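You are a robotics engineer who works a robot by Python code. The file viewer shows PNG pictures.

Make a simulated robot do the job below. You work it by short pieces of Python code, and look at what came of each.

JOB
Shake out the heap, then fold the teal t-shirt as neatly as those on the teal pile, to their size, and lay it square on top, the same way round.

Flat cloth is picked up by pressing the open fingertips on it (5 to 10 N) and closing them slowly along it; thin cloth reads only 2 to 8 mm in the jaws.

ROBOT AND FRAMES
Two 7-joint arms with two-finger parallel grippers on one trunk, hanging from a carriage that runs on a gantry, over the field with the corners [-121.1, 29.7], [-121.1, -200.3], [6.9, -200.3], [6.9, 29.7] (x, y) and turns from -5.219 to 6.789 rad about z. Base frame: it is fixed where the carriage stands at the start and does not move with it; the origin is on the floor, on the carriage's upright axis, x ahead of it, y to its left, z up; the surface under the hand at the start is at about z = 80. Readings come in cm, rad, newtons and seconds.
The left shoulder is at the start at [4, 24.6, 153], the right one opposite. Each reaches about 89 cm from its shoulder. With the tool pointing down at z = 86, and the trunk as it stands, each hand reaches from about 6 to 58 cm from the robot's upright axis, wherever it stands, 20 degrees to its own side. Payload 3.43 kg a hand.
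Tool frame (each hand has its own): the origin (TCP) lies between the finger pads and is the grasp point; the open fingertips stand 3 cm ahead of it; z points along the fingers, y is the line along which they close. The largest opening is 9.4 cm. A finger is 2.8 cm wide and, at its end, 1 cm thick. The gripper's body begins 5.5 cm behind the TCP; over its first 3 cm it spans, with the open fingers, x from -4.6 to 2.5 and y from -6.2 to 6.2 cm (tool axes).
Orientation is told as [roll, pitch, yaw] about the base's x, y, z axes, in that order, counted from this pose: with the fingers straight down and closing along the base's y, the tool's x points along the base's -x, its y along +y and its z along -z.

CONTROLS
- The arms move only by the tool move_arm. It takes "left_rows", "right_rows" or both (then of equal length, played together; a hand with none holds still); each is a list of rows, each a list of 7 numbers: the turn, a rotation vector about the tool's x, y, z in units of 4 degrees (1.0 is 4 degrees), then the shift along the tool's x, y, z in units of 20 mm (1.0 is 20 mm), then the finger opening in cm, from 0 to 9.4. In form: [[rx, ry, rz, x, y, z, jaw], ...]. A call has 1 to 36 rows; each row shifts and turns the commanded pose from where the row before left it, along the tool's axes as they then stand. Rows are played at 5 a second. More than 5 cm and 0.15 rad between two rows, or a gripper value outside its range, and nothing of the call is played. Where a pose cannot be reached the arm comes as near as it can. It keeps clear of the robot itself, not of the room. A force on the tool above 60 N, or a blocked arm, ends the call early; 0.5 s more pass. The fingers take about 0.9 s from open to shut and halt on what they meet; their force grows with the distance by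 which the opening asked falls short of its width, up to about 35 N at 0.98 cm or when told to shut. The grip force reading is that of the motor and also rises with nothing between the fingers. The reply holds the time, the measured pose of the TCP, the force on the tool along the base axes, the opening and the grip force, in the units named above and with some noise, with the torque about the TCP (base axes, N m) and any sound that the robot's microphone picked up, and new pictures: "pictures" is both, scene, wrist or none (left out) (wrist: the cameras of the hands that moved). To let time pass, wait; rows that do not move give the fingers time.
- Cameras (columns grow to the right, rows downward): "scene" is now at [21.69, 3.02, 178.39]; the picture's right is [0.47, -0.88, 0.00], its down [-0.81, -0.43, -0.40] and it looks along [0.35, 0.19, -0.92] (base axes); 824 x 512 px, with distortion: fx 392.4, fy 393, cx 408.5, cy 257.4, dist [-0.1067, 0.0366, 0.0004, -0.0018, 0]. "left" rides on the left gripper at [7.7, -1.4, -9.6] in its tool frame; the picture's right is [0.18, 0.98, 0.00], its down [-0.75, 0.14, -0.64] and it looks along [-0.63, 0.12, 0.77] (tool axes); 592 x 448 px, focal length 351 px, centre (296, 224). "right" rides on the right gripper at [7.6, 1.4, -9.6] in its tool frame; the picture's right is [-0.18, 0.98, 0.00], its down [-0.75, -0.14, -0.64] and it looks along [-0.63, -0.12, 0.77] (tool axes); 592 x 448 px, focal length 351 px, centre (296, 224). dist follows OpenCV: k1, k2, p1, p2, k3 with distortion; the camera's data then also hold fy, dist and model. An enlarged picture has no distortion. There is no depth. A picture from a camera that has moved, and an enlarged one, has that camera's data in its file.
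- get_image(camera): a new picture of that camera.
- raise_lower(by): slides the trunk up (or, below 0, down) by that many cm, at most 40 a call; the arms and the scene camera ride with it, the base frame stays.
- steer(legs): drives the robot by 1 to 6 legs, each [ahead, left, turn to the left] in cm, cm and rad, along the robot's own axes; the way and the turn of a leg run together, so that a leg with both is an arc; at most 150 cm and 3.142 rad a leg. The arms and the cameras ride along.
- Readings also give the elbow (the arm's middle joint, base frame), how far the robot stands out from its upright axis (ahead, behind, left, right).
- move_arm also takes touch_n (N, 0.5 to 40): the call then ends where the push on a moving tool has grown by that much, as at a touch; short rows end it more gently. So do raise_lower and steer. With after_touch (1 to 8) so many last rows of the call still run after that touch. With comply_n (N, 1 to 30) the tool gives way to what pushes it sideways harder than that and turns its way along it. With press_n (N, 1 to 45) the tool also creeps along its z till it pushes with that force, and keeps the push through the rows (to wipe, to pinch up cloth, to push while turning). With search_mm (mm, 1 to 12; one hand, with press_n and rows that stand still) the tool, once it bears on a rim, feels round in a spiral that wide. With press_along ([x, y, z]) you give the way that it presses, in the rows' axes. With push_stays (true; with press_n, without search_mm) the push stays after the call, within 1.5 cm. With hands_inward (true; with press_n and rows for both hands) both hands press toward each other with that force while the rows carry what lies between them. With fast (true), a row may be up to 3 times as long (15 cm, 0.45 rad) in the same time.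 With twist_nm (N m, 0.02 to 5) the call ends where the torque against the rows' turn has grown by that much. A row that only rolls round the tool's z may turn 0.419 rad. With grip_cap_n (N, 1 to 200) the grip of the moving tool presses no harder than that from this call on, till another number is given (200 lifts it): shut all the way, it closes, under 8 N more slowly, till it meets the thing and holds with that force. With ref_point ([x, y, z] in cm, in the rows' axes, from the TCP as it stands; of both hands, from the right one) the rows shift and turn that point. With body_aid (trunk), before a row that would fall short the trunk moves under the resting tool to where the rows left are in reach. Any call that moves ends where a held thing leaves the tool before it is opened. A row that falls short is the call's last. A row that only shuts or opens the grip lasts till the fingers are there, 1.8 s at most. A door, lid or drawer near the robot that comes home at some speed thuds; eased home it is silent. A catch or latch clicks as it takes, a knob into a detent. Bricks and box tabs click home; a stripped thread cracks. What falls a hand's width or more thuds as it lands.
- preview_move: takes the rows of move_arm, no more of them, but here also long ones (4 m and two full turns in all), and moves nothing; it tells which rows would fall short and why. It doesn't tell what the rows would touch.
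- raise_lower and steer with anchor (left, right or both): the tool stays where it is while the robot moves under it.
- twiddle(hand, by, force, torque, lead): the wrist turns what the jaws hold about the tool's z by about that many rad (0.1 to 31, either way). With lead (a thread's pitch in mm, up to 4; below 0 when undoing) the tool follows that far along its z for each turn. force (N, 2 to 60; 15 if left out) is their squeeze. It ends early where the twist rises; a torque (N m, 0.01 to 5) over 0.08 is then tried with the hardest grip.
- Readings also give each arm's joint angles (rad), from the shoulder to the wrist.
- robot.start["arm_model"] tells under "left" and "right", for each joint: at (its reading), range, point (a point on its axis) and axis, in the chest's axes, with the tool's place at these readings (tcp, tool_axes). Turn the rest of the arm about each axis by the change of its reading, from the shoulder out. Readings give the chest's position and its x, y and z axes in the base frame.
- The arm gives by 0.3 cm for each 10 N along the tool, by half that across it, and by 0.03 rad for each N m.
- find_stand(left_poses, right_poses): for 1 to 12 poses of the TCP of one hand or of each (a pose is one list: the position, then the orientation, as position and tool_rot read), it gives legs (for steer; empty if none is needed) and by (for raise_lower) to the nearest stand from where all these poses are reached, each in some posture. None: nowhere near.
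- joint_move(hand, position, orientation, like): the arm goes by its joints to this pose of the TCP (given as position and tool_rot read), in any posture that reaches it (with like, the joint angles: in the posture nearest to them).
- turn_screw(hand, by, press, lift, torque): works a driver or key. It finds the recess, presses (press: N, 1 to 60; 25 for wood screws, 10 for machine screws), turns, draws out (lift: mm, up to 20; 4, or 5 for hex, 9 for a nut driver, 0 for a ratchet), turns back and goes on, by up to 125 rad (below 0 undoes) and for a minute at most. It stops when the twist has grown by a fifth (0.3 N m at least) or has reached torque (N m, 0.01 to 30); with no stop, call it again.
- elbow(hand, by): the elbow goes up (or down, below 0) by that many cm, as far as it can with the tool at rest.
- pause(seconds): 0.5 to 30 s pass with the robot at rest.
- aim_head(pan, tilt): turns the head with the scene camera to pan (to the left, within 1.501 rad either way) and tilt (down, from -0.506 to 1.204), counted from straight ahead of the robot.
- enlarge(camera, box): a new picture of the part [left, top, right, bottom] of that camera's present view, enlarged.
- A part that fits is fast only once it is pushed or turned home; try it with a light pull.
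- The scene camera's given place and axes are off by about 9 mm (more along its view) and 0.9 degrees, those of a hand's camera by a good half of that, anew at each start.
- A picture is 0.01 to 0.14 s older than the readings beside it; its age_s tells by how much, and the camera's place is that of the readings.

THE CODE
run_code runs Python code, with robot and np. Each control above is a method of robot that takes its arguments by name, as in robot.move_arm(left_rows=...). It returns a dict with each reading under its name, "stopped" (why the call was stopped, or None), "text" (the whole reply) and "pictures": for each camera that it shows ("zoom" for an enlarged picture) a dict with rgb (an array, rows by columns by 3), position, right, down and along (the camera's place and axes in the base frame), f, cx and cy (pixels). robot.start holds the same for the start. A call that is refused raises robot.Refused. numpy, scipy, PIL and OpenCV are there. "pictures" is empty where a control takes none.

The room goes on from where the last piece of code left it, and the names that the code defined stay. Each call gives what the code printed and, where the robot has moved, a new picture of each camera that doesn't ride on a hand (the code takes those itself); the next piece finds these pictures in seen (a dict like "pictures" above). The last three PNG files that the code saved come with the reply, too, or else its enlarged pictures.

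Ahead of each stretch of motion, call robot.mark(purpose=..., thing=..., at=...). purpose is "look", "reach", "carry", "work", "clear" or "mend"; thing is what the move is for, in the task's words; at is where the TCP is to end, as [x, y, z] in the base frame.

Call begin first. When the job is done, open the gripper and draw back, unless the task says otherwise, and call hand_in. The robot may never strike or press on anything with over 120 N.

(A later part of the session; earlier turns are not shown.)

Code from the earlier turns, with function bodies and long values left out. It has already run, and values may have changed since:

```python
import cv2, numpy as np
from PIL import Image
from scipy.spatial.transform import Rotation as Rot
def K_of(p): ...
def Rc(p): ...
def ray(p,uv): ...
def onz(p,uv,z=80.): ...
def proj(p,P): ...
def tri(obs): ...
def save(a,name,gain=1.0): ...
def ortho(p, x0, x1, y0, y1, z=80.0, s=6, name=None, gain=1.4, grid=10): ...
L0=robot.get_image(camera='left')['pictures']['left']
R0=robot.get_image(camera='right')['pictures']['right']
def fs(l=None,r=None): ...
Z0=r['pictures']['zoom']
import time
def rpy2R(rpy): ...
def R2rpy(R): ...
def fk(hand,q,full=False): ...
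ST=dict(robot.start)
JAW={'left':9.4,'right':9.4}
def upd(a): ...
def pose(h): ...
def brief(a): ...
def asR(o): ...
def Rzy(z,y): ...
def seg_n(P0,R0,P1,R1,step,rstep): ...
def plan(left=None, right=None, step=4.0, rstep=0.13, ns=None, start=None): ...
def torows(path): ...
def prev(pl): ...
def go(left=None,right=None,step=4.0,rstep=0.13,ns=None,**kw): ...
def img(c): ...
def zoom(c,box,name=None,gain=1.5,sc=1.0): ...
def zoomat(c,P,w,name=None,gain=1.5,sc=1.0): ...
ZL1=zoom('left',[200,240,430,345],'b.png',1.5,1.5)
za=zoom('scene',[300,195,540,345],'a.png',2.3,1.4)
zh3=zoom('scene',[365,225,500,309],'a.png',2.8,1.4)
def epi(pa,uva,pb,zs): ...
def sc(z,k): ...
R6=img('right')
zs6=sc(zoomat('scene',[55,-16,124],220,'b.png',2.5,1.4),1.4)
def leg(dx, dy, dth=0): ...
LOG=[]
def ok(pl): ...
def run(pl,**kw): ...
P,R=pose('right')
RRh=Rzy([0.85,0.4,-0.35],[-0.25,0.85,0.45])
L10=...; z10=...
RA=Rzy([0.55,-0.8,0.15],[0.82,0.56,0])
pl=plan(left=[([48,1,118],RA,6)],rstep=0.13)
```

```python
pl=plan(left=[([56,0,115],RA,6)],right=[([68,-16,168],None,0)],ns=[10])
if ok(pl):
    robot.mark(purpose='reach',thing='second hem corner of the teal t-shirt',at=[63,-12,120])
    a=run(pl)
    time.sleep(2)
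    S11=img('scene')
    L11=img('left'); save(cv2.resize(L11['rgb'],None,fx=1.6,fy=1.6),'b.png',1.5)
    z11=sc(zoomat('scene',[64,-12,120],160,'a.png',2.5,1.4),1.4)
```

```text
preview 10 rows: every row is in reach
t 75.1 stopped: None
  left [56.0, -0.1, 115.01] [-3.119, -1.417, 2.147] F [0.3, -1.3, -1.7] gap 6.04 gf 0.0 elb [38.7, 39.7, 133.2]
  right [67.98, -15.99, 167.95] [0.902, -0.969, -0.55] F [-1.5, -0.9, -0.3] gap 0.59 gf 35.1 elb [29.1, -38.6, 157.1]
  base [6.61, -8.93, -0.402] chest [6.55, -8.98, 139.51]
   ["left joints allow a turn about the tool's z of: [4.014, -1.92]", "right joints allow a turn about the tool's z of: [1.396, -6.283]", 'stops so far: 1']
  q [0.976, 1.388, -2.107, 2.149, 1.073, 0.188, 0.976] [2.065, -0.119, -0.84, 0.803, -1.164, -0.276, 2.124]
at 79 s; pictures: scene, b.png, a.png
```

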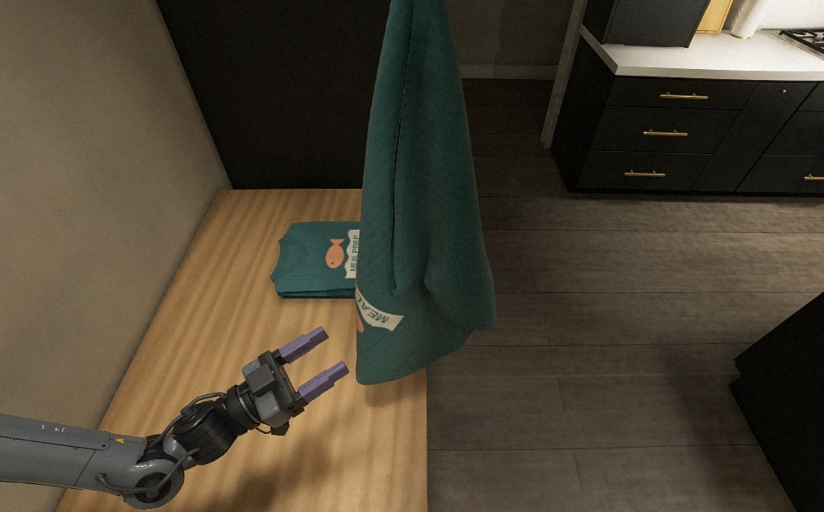

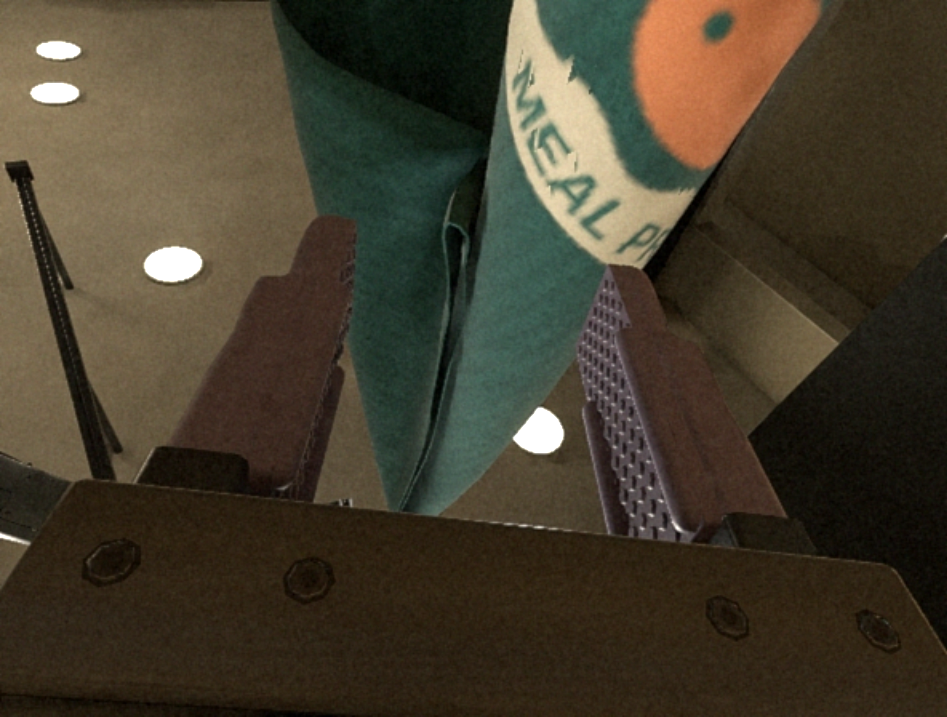

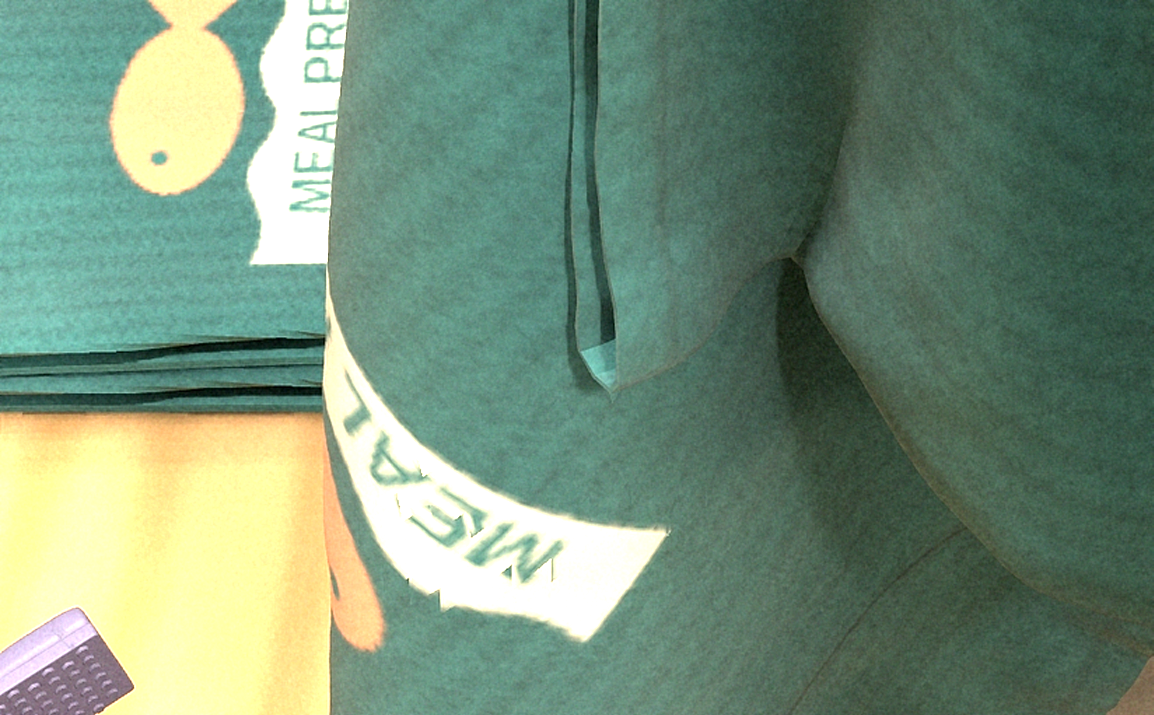

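```python
zf=sc(zoom('scene',[275,305,385,400],'a.png',2.0,1.6),1.6)
P,R=pose('left'); g=ST['left_finger_gap']/2
im=np.array(Image.open('a.png'))
for x in(1.4,-1.4):
    for y in(-g,g):
        u=proj(zf,P+R@[x,y,3])[0]; print(x,y,u); cv2.circle(im,(int(u[0]),int(u[1])),3,(255,0,0),-1)
Image.fromarray(im).save('a.png')
zl=sc(zoom('left',[230,80,350,220],'b.png',2.8,2),2)
A,e=tri([(L11,[449/1.6,222/1.6]),(z11,[612,392])]); print(A,e,R.T@(A-P))
```

```text
1.4 -3.02 [736.87 487.33]
1.4 3.02 [589.32 231.94]
-1.4 -3.02 [690.94 425.84]
-1.4 3.02 [540.3  164.08]
[ 63.03 -12.15 121.09] [0.77, 0.77] [-3.87 -1.   14.68]
at 82 s; pictures: a.png, b.png
```

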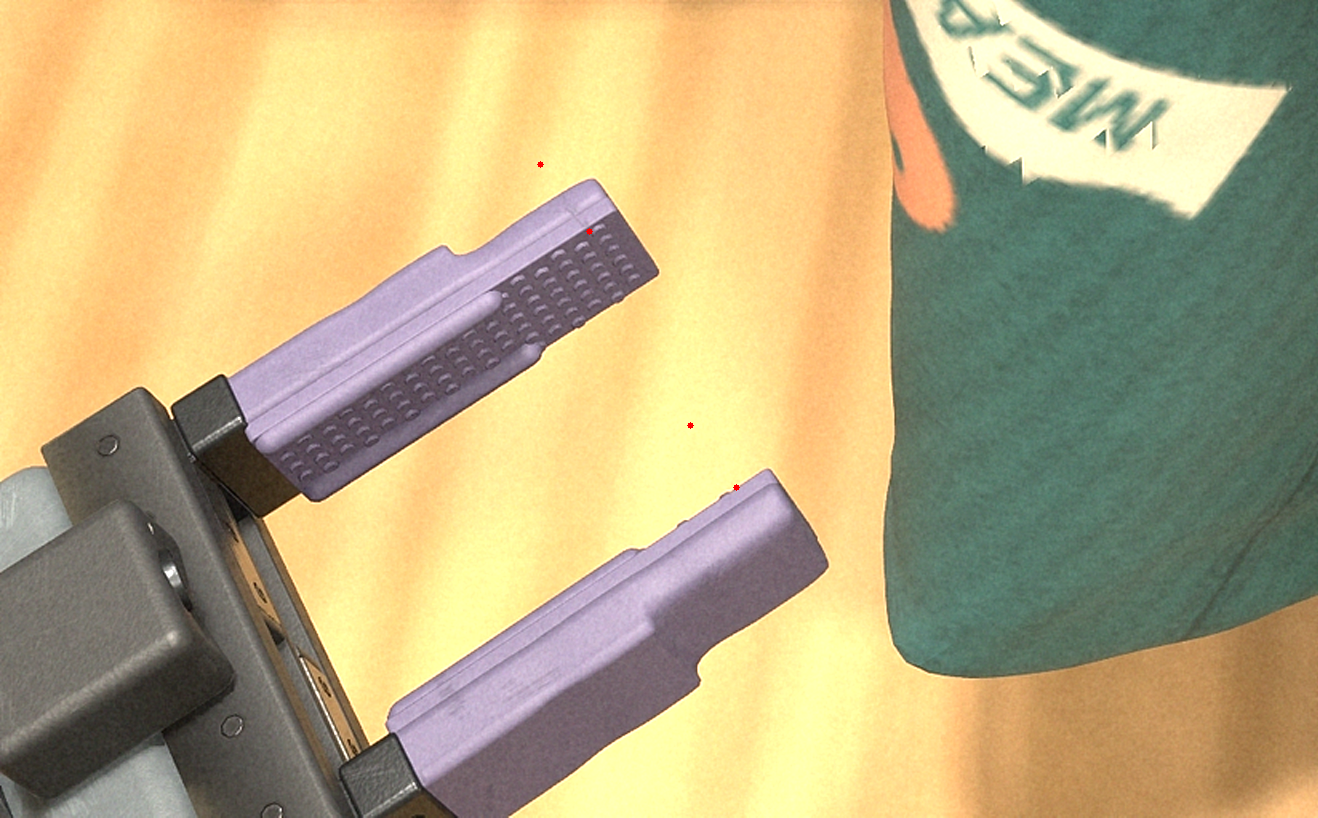

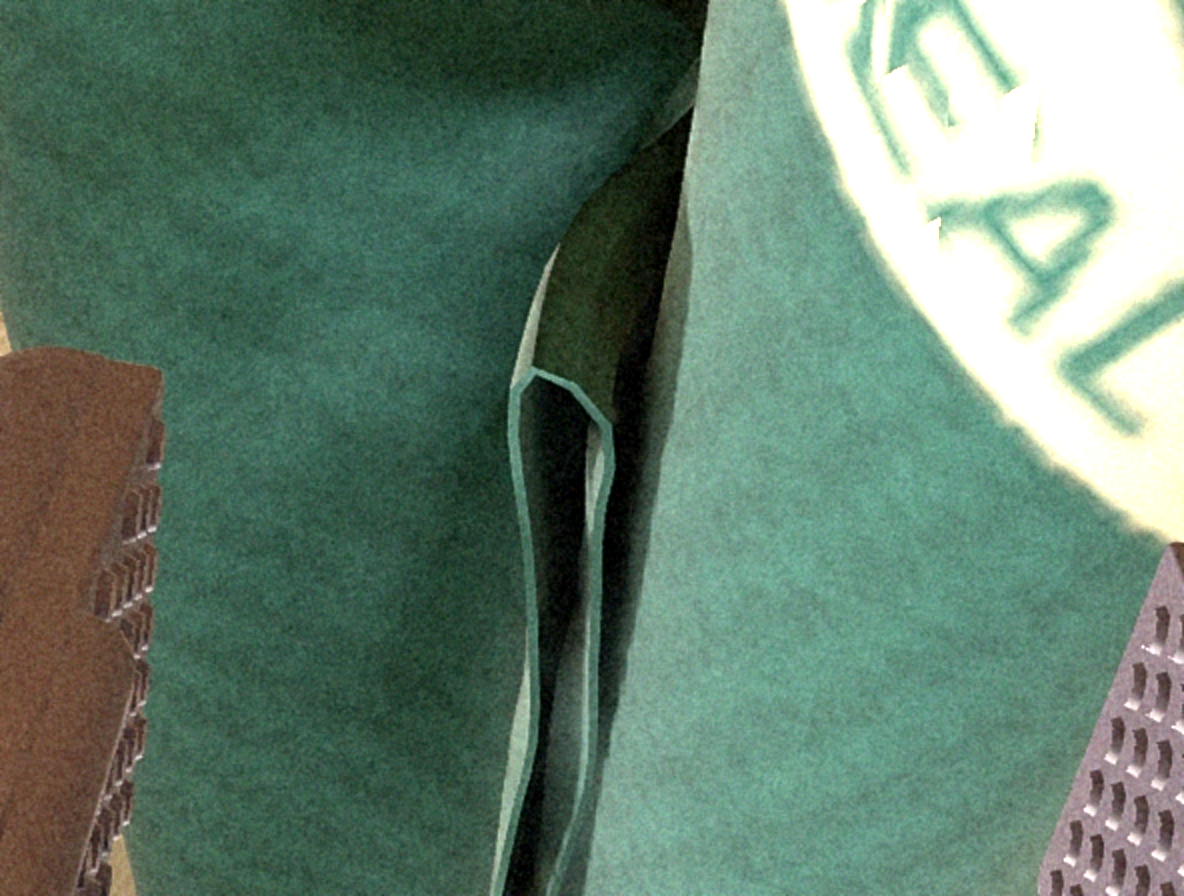

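```python
from scipy.optimize import least_squares
CAL={'scene':np.zeros(6),'left':np.zeros(6),'right':np.zeros(6)}
def fix(p,c,cal=None):
    v=(cal or CAL)[c]; q=dict(p); M=Rc(p)
    U,_,Vt=np.linalg.svd(M); M=U@Vt
    q['position']=np.array(p['position'])+M.T@v[:3]
    M2=Rot.from_rotvec(v[3:]).as_matrix()@M
    q['right'],q['down'],q['along']=M2; return q
OBS=[]  # (cam, pic, uv, name or 3D point, sigma in rad)
def ob(c,p,d,s=0.001):
    for k,uv in d.items(): OBS.append((c,p,np.array(uv,float),k,s))
ob('scene',Z0,{'eye':(386,277),'TL':(413,348),'BL':(457,363),'BR':(527,188),'T1':(401,183),'T2':(457,203)})
ob('scene',sc(za,1.4),{'eye':(326,458),'TL':(385,527),'BL':(442,527),'T1':(304,347),'T2':(373,346)})
ob('scene',sc(zh3,1.4),{'TL':(103,459),'BL':(213,458)})
ob('scene',z11,{'eye':(159,158),'TL':(251,264)})
ob('left',sc(ZL1,1.5),{'eye':(519,424),'BL':(298,381),'TL':(387,379)},0.002)
ob('left',sc(L10,1.6),{'eye':(851,81),'BL':(748,95),'TL':(782,77),'BR':(832,180),'T1':(909,118),'T2':(866,144)},0.003)
FT=[]
def ft(c,p,P,R,g,d,s):
    for (x,sy),uv in d.items(): FT.append((c,p,np.array(uv,float),P,R,g,x,sy,s))
ft('scene',zf,P,R,g,{(-1,1):(615,211),(1,1):(659,272),(-1,-1):(768,469)},0.001)
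ft('left',sc(L11,1.6),P,R,g,{(1,-1):(356,220),(1,1):(609,265)},0.004)
ft('left',zl,P,R,g,{(1,-1):(163,370),(1,1):(1172,543)},0.002)
Pl0=np.array(robot.start['left_position']);Rl0=rpy2R(robot.start['left_tool_rot'])
ft('left',L0,Pl0,Rl0,4.7,{(1,-1):(176,129),(1,1):(421,172),(-1,1):(396,222),(-1,-1):(178,186)},0.004)
Pr0=np.array(robot.start['right_position']);Rr0=rpy2R(robot.start['right_tool_rot'])
ft('right',R0,Pr0,Rr0,4.7,{(1,-1):(176,165),(-1,-1):(199,218),(1,1):(418,124),(-1,1):(417,184)},0.004)
Pr6=np.array([54.88,-19.84,122.52]);Rr6=rpy2R([2.646,-0.552,-0.927])
ft('right',sc(R6,1.6),Pr6,Rr6,3.255,{(1,-1):(336,255),(-1,-1):(370,340),(1,1):(606,208)},0.004)
ft('scene',zs6,Pr6,Rr6,3.255,{(1,1):(692,465),(-1,1):(775,385)},0.004)
def ang(p,uv,X):
    c=Rc(p)@(X-p['position']); v=Rc(p)@ray(p,uv)[0]; return c[:2]/c[2]-v[:2]/v[2]
def calibrate(extra=None):
    names=sorted({o[3] for o in OBS}); X0=[tri([(o[1],o[2]) for o in OBS if o[3]==n])[0] for n in names]
    def res(x):
        cal={'scene':x[0:6],'left':x[6:12],'right':x[12:18]}; hw,tz=x[18],x[19]; X=x[20:].reshape(-1,3); r=[]
        for c,p,uv,n,s in OBS: r+=list(ang(fix(p,c,cal),uv,X[names.index(n)])/max(s,0.0015))
        for c,p,uv,P_,R_,g_,sx,sy,s in FT: r+=list(ang(fix(p,c,cal),uv,P_+R_@[sx*hw,sy*g_,tz])/max(s,0.002))
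        r+=list(x[0:6]/[.5,.5,.8,.009,.009,.009])+list(x[6:12]/[.3,.3,.4,.005,.005,.005])+list(x[12:18]/[.3,.3,.4,.005,.005,.005])+[(hw-1.35)/.15,(tz-3)/.1]
        if extra: r+=extra(cal,dict(zip(names,X)))
        return np.array(r)
    s=least_squares(res,np.r_[np.zeros(18),1.35,3,np.ravel(X0)],x_scale='jac',loss='soft_l1')
    x=s.x; CAL.update({'scene':x[0:6],'left':x[6:12],'right':x[12:18]})
    print('rms',np.sqrt(np.mean(s.fun**2)),'max',np.abs(s.fun).max(),'hw,tz',x[18:20])
    for k,v in CAL.items(): print(k,v[:3],np.degrees(v[3:]))
    PT=dict(zip(names,x[20:].reshape(-1,3)))
    for k,v in PT.items(): print(k,v)
    return PT
PT=calibrate()
A,e=tri([(fix(zl,'left'),[532,372]),(fix(z11,'scene'),[612,392])]); print(A,e,R.T@(A-P))
K2,e=tri([(fix(L11,'left'),[487/1.6,150/1.6]),(fix(z11,'scene'),[795,257])]); print(K2,e,R.T@(K2-P))
for z in (104,108,112,116): print(z,onz(fix(z11,'scene'),[[667,531]],z))
```

```text
rms 0.9370450742552431 max 3.469150619744997 hw,tz [1.3  2.94]
scene [-0.62 -0.55 -1.99] [-0.49  0.24 -0.31]
left [-0.11 -0.1   0.65] [-0.99 -0.18 -0.09]
right [-0.1  -0.12  0.47] [-0.04  0.08  0.07]
BL [97.09  1.33 82.61]
BR [116.46   2.2   82.57]
T1 [111.9   11.62  82.72]
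T2 [112.56   6.92  82.39]
TL [96.85  4.93 82.8 ]
eye [102.34   9.29  82.72]
[ 63.48 -11.76 121.02] [0.03, 0.03] [-3.81 -0.41 14.61]
[ 67.91 -15.61 120.16] [0.05, 0.05] [-2.1   1.09 20.09]
104 [[ 71.03 -12.44 104.  ]]
108 [[ 68.45 -12.57 108.  ]]
112 [[ 65.87 -12.7  112.  ]]
116 [[ 63.29 -12.83 116.  ]]
at 82 s; pictures: none, as the robot has not moved
```

```python
def cimg(c): return fix(img(c),c)
def czoom(c,box,name=None,gain=1.5,k=1.0): return fix(sc(zoom(c,box,name,gain,k),k),c)
def czat(c,P,w,name=None,gain=1.5,k=1.0): return fix(sc(zoomat(c,P,w,name,gain,k),k),c)
RA2=Rzy([0.63,-0.74,0.25],[0.76,0.65,0])
GA=A-RA2@[1.0,0.9,0.0]
pl=plan(left=[(GA-5*RA2[:,2],RA2,4.0)],step=2.5)
if ok(pl):
    a=run(pl); time.sleep(1)
    zl2=czoom('left',[200,70,400,260],'b.png',2.5,2)
    z12=czat('scene',A,130,'a.png',2.5,1.4)
```

```text
preview 5 rows: every row is in reach
t 83.0 stopped: None
  left [59.41, -8.46, 120.75] [-3.136, -1.318, 2.267] F [0.4, 1.6, -3.4] gap 4.03 gf 0.0 elb [43.6, 34.7, 130.2]
  right [67.96, -16.03, 168.0] [0.902, -0.969, -0.55] F [-2.1, -0.7, -1.6] gap 0.59 gf 34.7 elb [29.1, -38.5, 157.2]
  base [6.61, -8.93, -0.402] chest [6.53, -8.99, 139.5]
   ["left joints allow a turn about the tool's z of: [3.84, -2.094]", 'stops so far: 1']
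  q [1.018, 1.175, -1.96, 2.173, 1.115, -0.101, 0.86] [2.066, -0.119, -0.84, 0.799, -1.166, -0.276, 2.124]
at 83 s; pictures: scene, b.png, a.png
```

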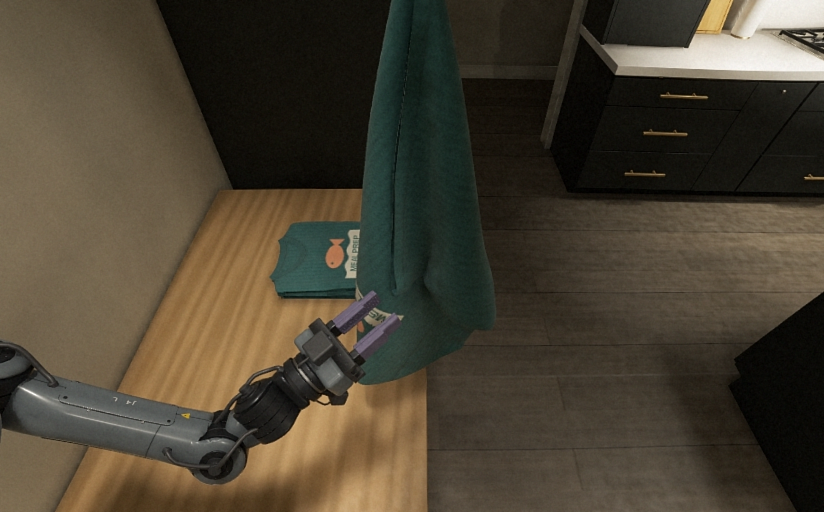

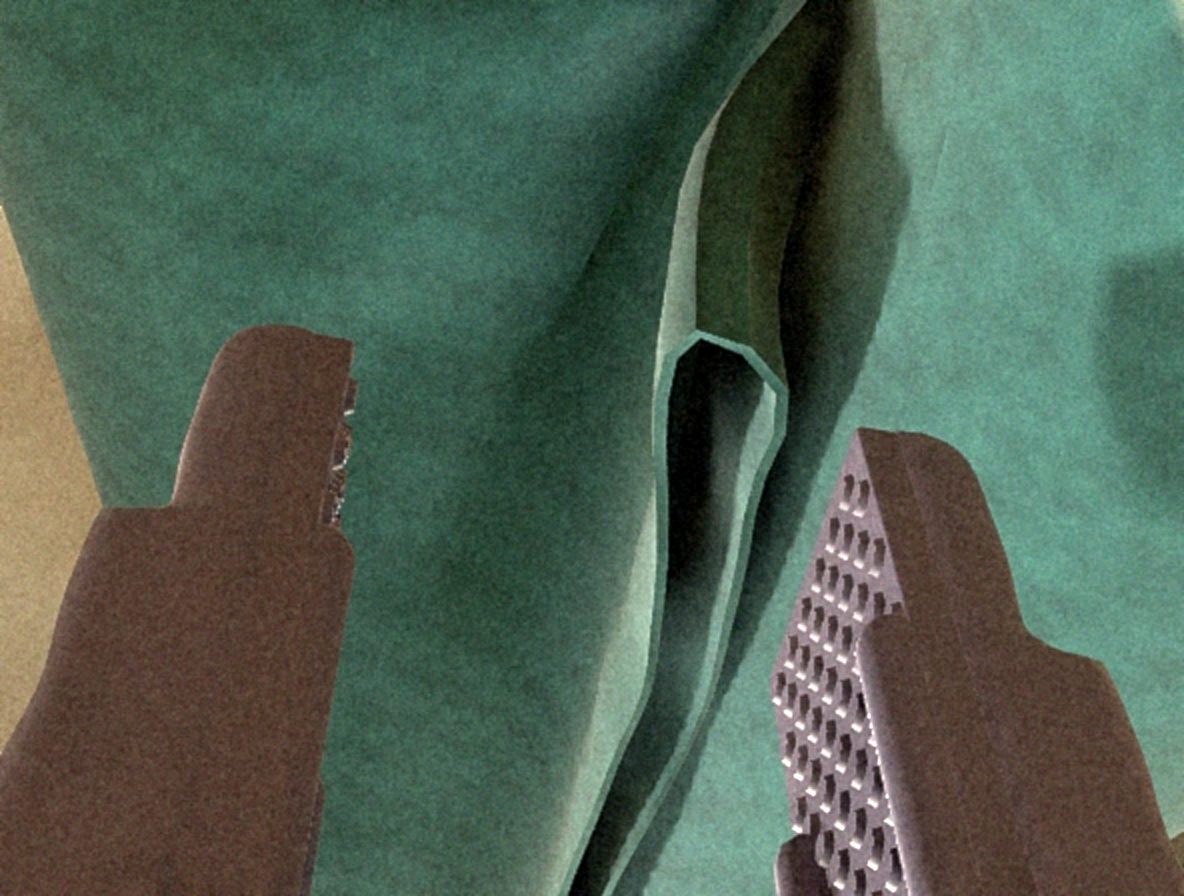

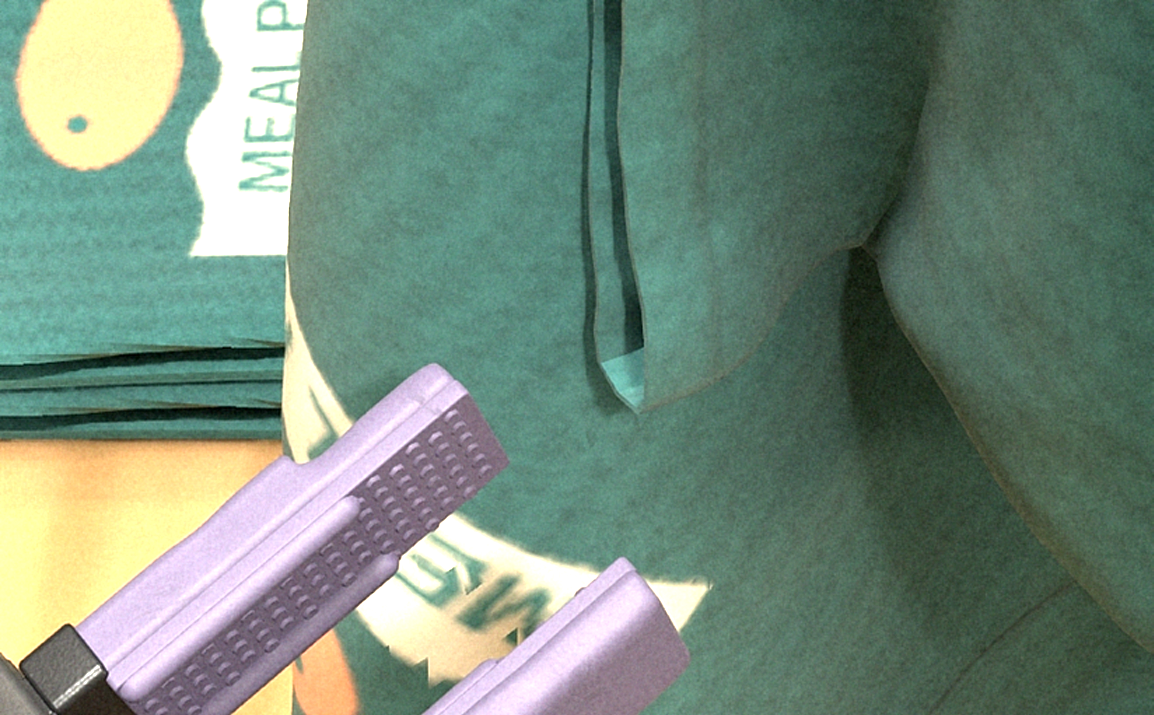

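```python
P,R=pose('left')
A2,e=tri([(zl2,[700,335]),(z12,[638,411])]); print(A2,e,R.T@(A2-P))
A3,e=tri([(zl2,[785,392]),(z12,[600,362])]); print(A3,e,R.T@(A3-P))
ft('scene',sc(robot.enlarge(camera='scene',box=[330,250,460,331])['pictures']['zoom'],1),P,R,2.0,{},0.002)
a3=R.T@(A3-P); a2=R.T@(A2-P)
dy=a3[1]+0.45-2.0
pl=plan(left=[(P+R@[a2[0]-1.0,dy,2.0],None,4.0),(P+R@[a2[0]-1.0,dy+0.2,a2[2]+0.2],None,4.0)],ns=[2,4])
a=run(pl)
zl3=czoom('left',[200,70,400,260],'b.png',2.5,2)
z13=czat('scene',A,130,'a.png',2.5,1.4)
```

```text
[ 63.5  -11.73 121.12] [0.03, 0.03] [0.93 1.01 5.07]
[ 64.19 -11.08 121.57] [0.02, 0.02] [0.48 1.96 5.13]
t 85.0 stopped: None
  left [63.26, -11.94, 122.08] [-3.136, -1.318, 2.265] F [1.2, 1.6, -3.7] gap 4.03 gf 0.2 elb [45.8, 32.1, 130.2]
  right [67.98, -16.04, 168.0] [0.902, -0.969, -0.552] F [-2.0, -1.1, -0.7] gap 0.59 gf 34.9 elb [29.1, -38.61, 157.2]
  base [6.62, -8.93, -0.402] chest [6.54, -8.98, 139.58]
   ["left joints allow a turn about the tool's z of: [4.014, -2.094]", 'stops so far: 1']
  q [1.096, 1.086, -1.915, 2.068, 1.035, -0.185, 0.946] [2.063, -0.119, -0.84, 0.805, -1.164, -0.278, 2.124]
at 87 s; pictures: scene, b.png, a.png
```

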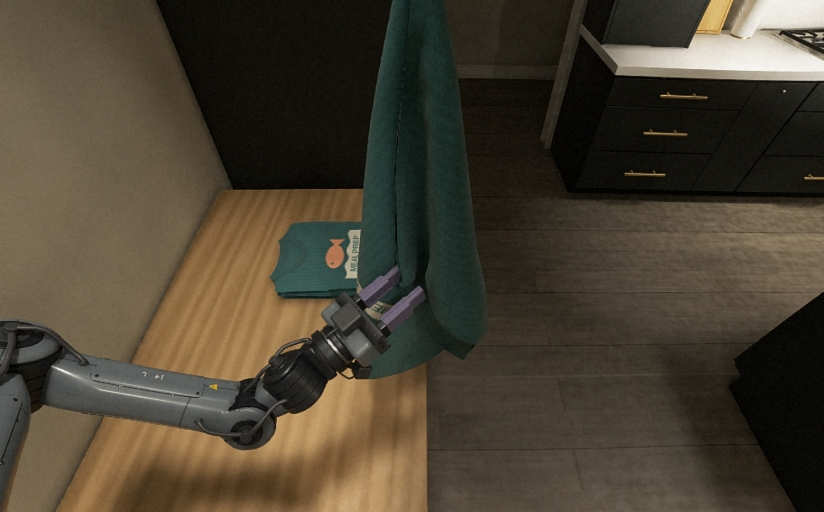

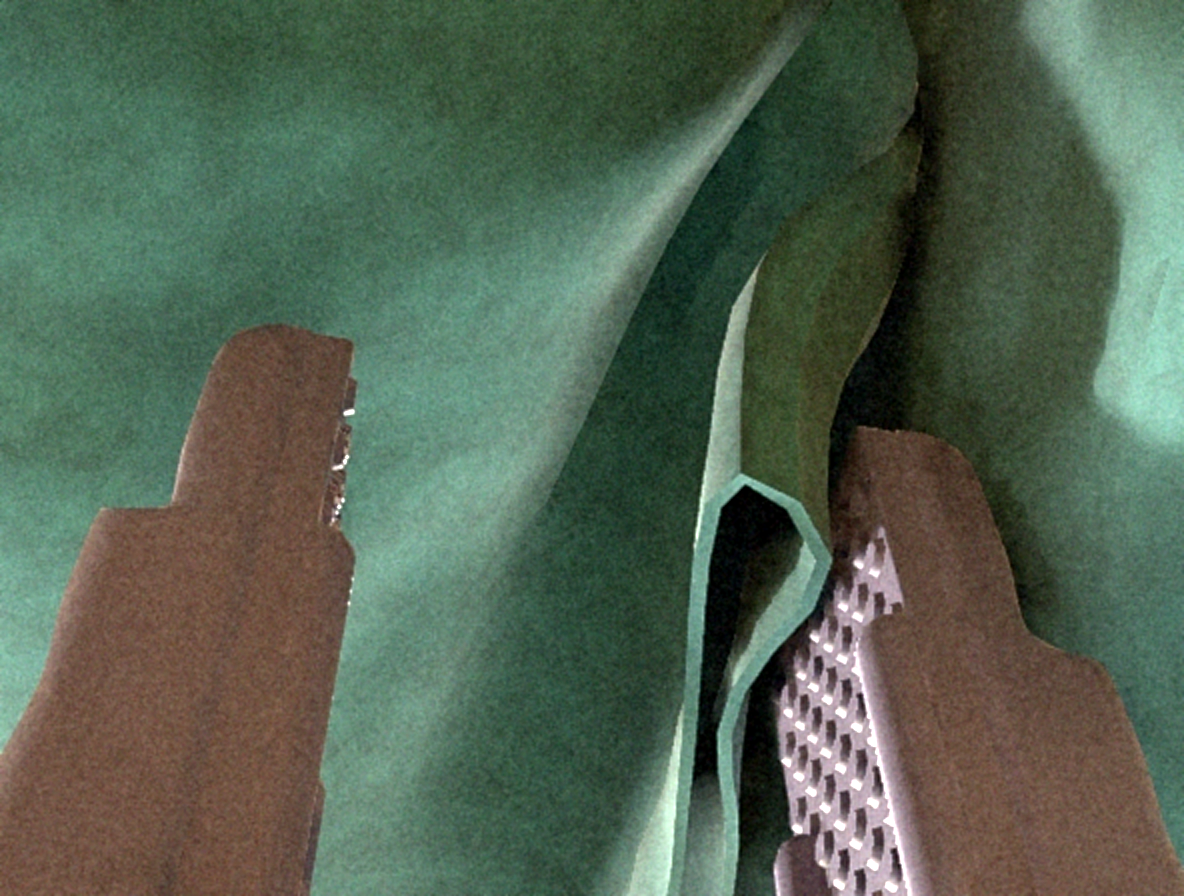

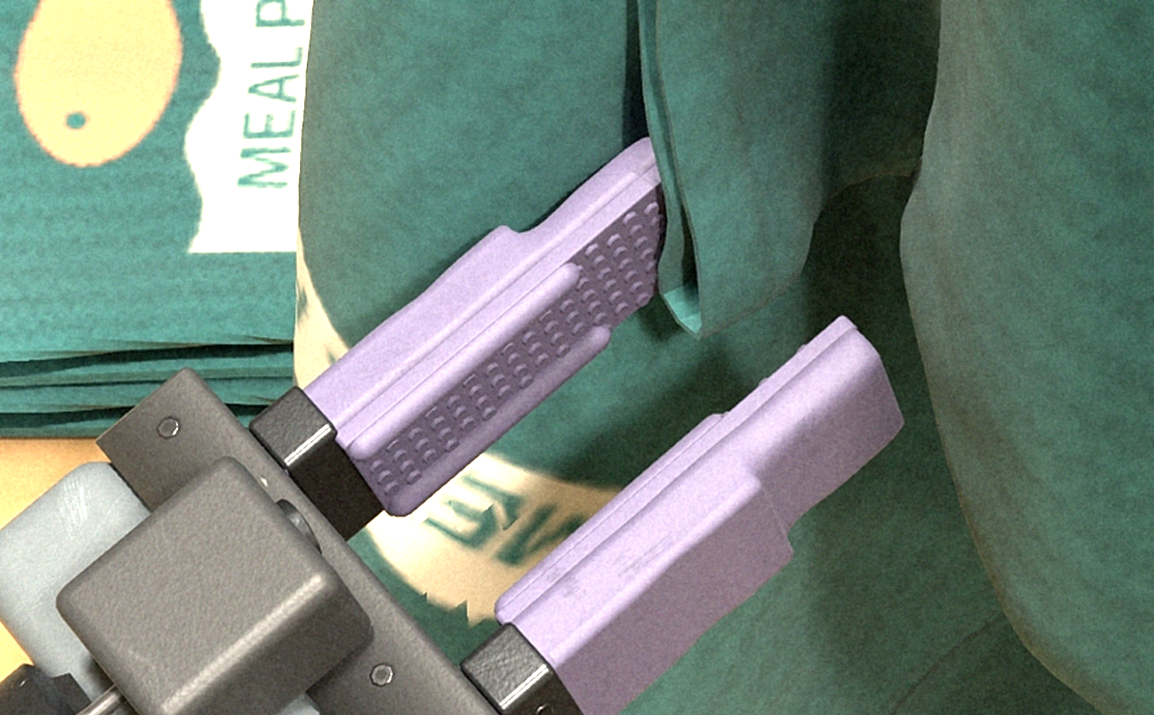

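```python
P,R=pose('left')
A2,e=tri([(zl3,[742,477]),(z13,[697,333])]); print(A2,e,R.T@(A2-P))
pl=plan(left=[(P+R@[0,-0.9,0.5],None,4.0),(P+R@[0,-1.3,2.0],None,4.0)],ns=[2,3])
a=run(pl); time.sleep(0.7)
zl3=czoom('left',[200,70,400,260],'b.png',2.5,2)
z13=czat('scene',A,130,'a.png',2.5,1.4)
```

```text
[ 65.13 -12.73 121.09] [0.03, 0.03] [1.41 0.93 1.5 ]
t 88.8 stopped: None
  left [63.49, -14.23, 122.63] [-3.138, -1.318, 2.269] F [-0.6, 1.4, -3.4] gap 4.03 gf 0.0 elb [46.8, 30.5, 129.7]
  right [67.97, -16.03, 168.0] [0.902, -0.969, -0.552] F [-1.7, -0.9, -0.6] gap 0.59 gf 34.9 elb [29.1, -38.61, 157.2]
  base [6.61, -8.93, -0.402] chest [6.54, -8.98, 139.58]
   ["left joints allow a turn about the tool's z of: [4.014, -2.094]", 'stops so far: 1']
  q [1.101, 1.03, -1.885, 2.051, 1.018, -0.23, 0.934] [2.063, -0.119, -0.84, 0.803, -1.164, -0.278, 2.124]
at 90 s; pictures: scene, b.png, a.png
```

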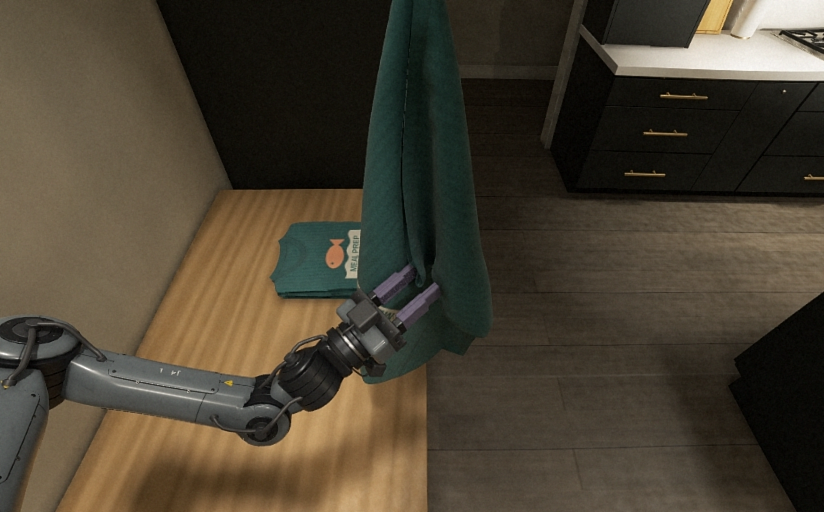

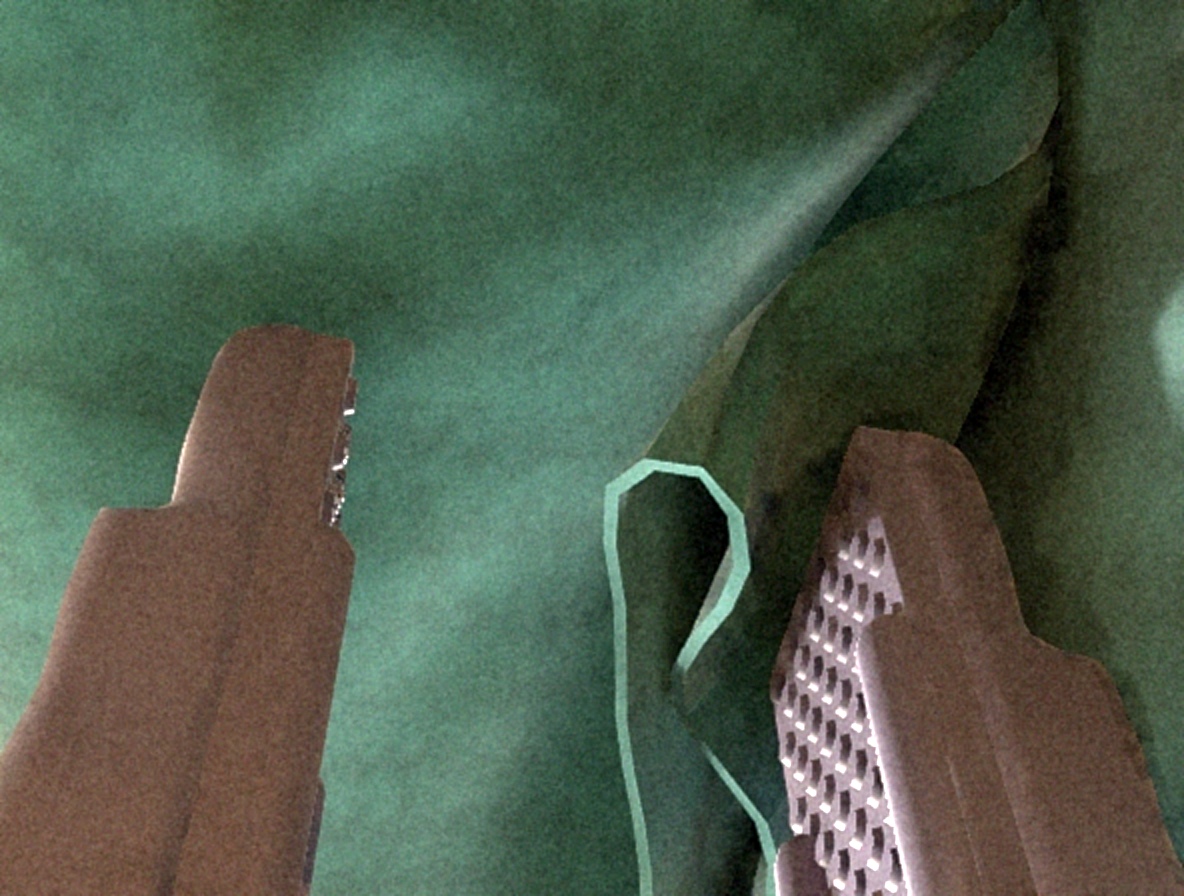

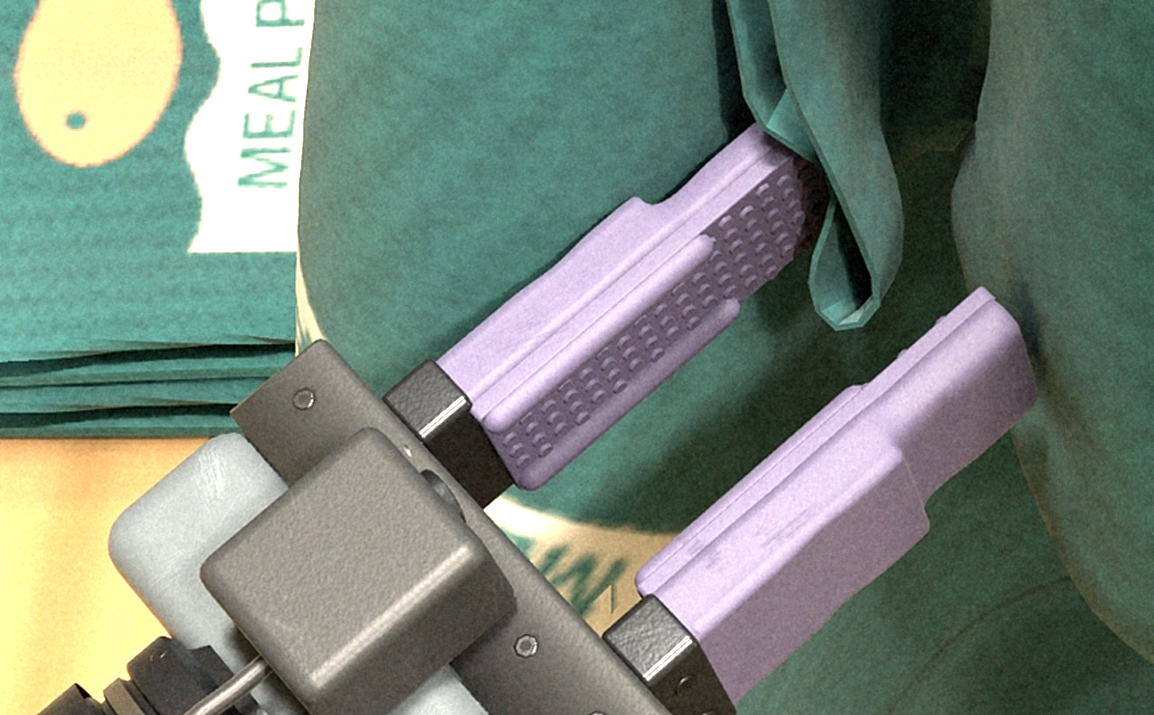

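```python
P,R=pose('left')
pl=plan(left=[(P+R@[0.2,1.3,-1.0],None,4.0),(P+R@[0.2,2.6,-0.8],None,4.0),(P+R@[0.0,2.8,0.8],None,4.0)],ns=[2,2,2])
a=run(pl); time.sleep(0.7)
zl3=czoom('left',[200,70,400,260],'b.png',2.5,2)
z13=czat('scene',A,130,'a.png',2.5,1.4)
```

```text
t 92.1 stopped: None
  left [66.18, -13.09, 122.8] [-3.142, -1.318, 2.271] F [-0.1, 2.1, -2.7] gap 4.03 gf 0.1 elb [46.7, 31.0, 130.7]
  right [67.97, -16.04, 168.0] [0.902, -0.969, -0.552] F [-1.8, -0.9, -0.6] gap 0.59 gf 35.0 elb [29.1, -38.61, 157.2]
  base [6.61, -8.93, -0.402] chest [6.54, -8.99, 139.57]
   ["left joints allow a turn about the tool's z of: [4.014, -1.92]", 'stops so far: 1']
  q [1.143, 1.054, -1.89, 1.986, 0.976, -0.201, 1.026] [2.063, -0.119, -0.84, 0.803, -1.164, -0.278, 2.124]
at 95 s; pictures: scene, b.png, a.png
```

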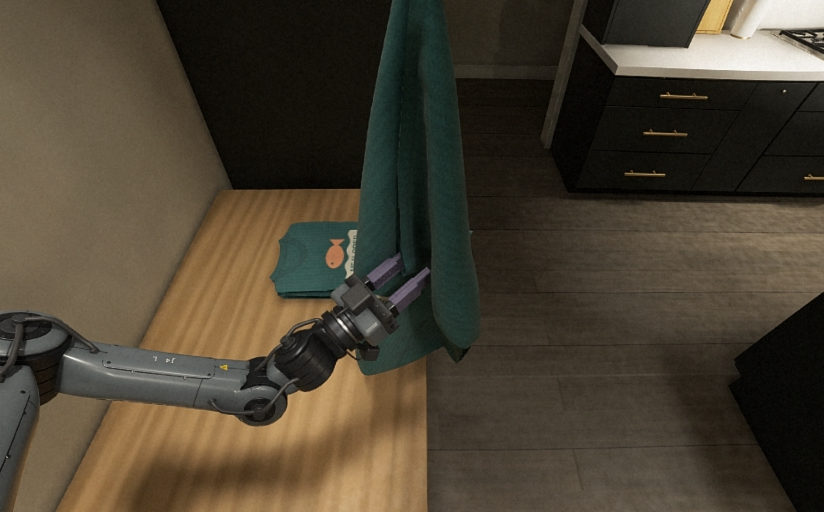

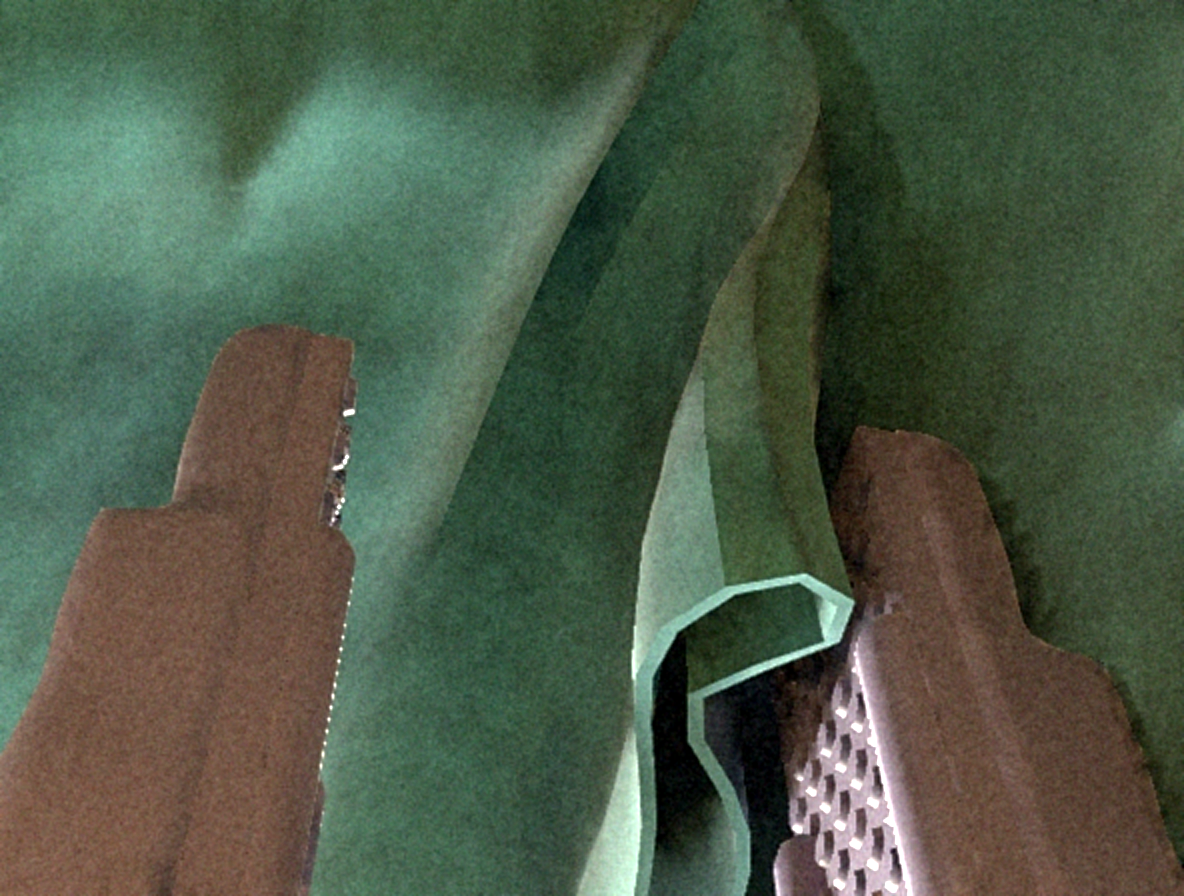

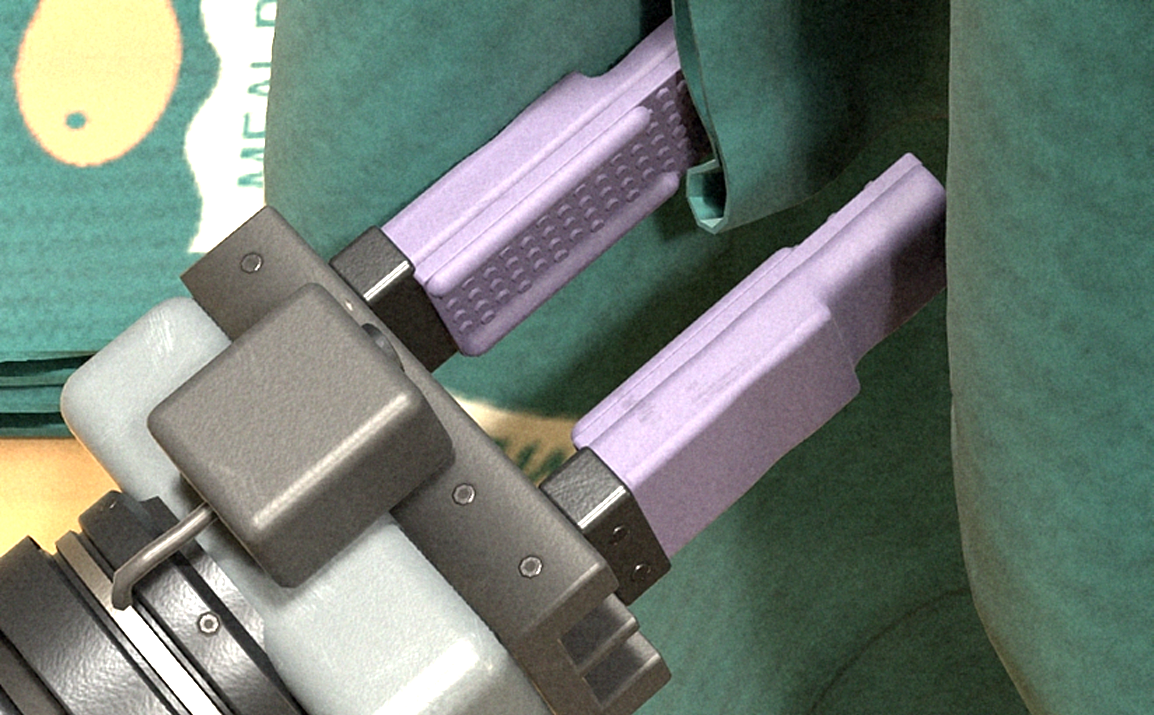

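```python
P,R=pose('left')
pl=plan(left=[(P+R@[0.2,0.3,0],None,0),(None,None,0)],ns=[1,4])
a=run(pl)
zl3=czoom('left',[200,70,400,260],'b.png',2.5,2)
z13=czat('scene',A,130,'a.png',2.5,1.4)
```

```text
t 96.4 stopped: None
  left [66.39, -12.89, 122.58] [-3.135, -1.318, 2.265] F [0.4, 0.7, -1.8] gap 0.28 gf 34.6 elb [46.7, 31.1, 130.6]
  right [67.97, -16.04, 168.01] [0.902, -0.969, -0.552] F [-1.9, -0.9, -0.5] gap 0.59 gf 34.8 elb [29.1, -38.61, 157.2]
  base [6.62, -8.93, -0.402] chest [6.55, -8.99, 139.57]
   ["left joints allow a turn about the tool's z of: [4.189, -1.92]", 'stops so far: 1']
  q [1.14, 1.056, -1.89, 1.979, 0.976, -0.194, 1.033] [2.063, -0.119, -0.84, 0.803, -1.164, -0.278, 2.124]
at 99 s; pictures: scene, b.png, a.png
```

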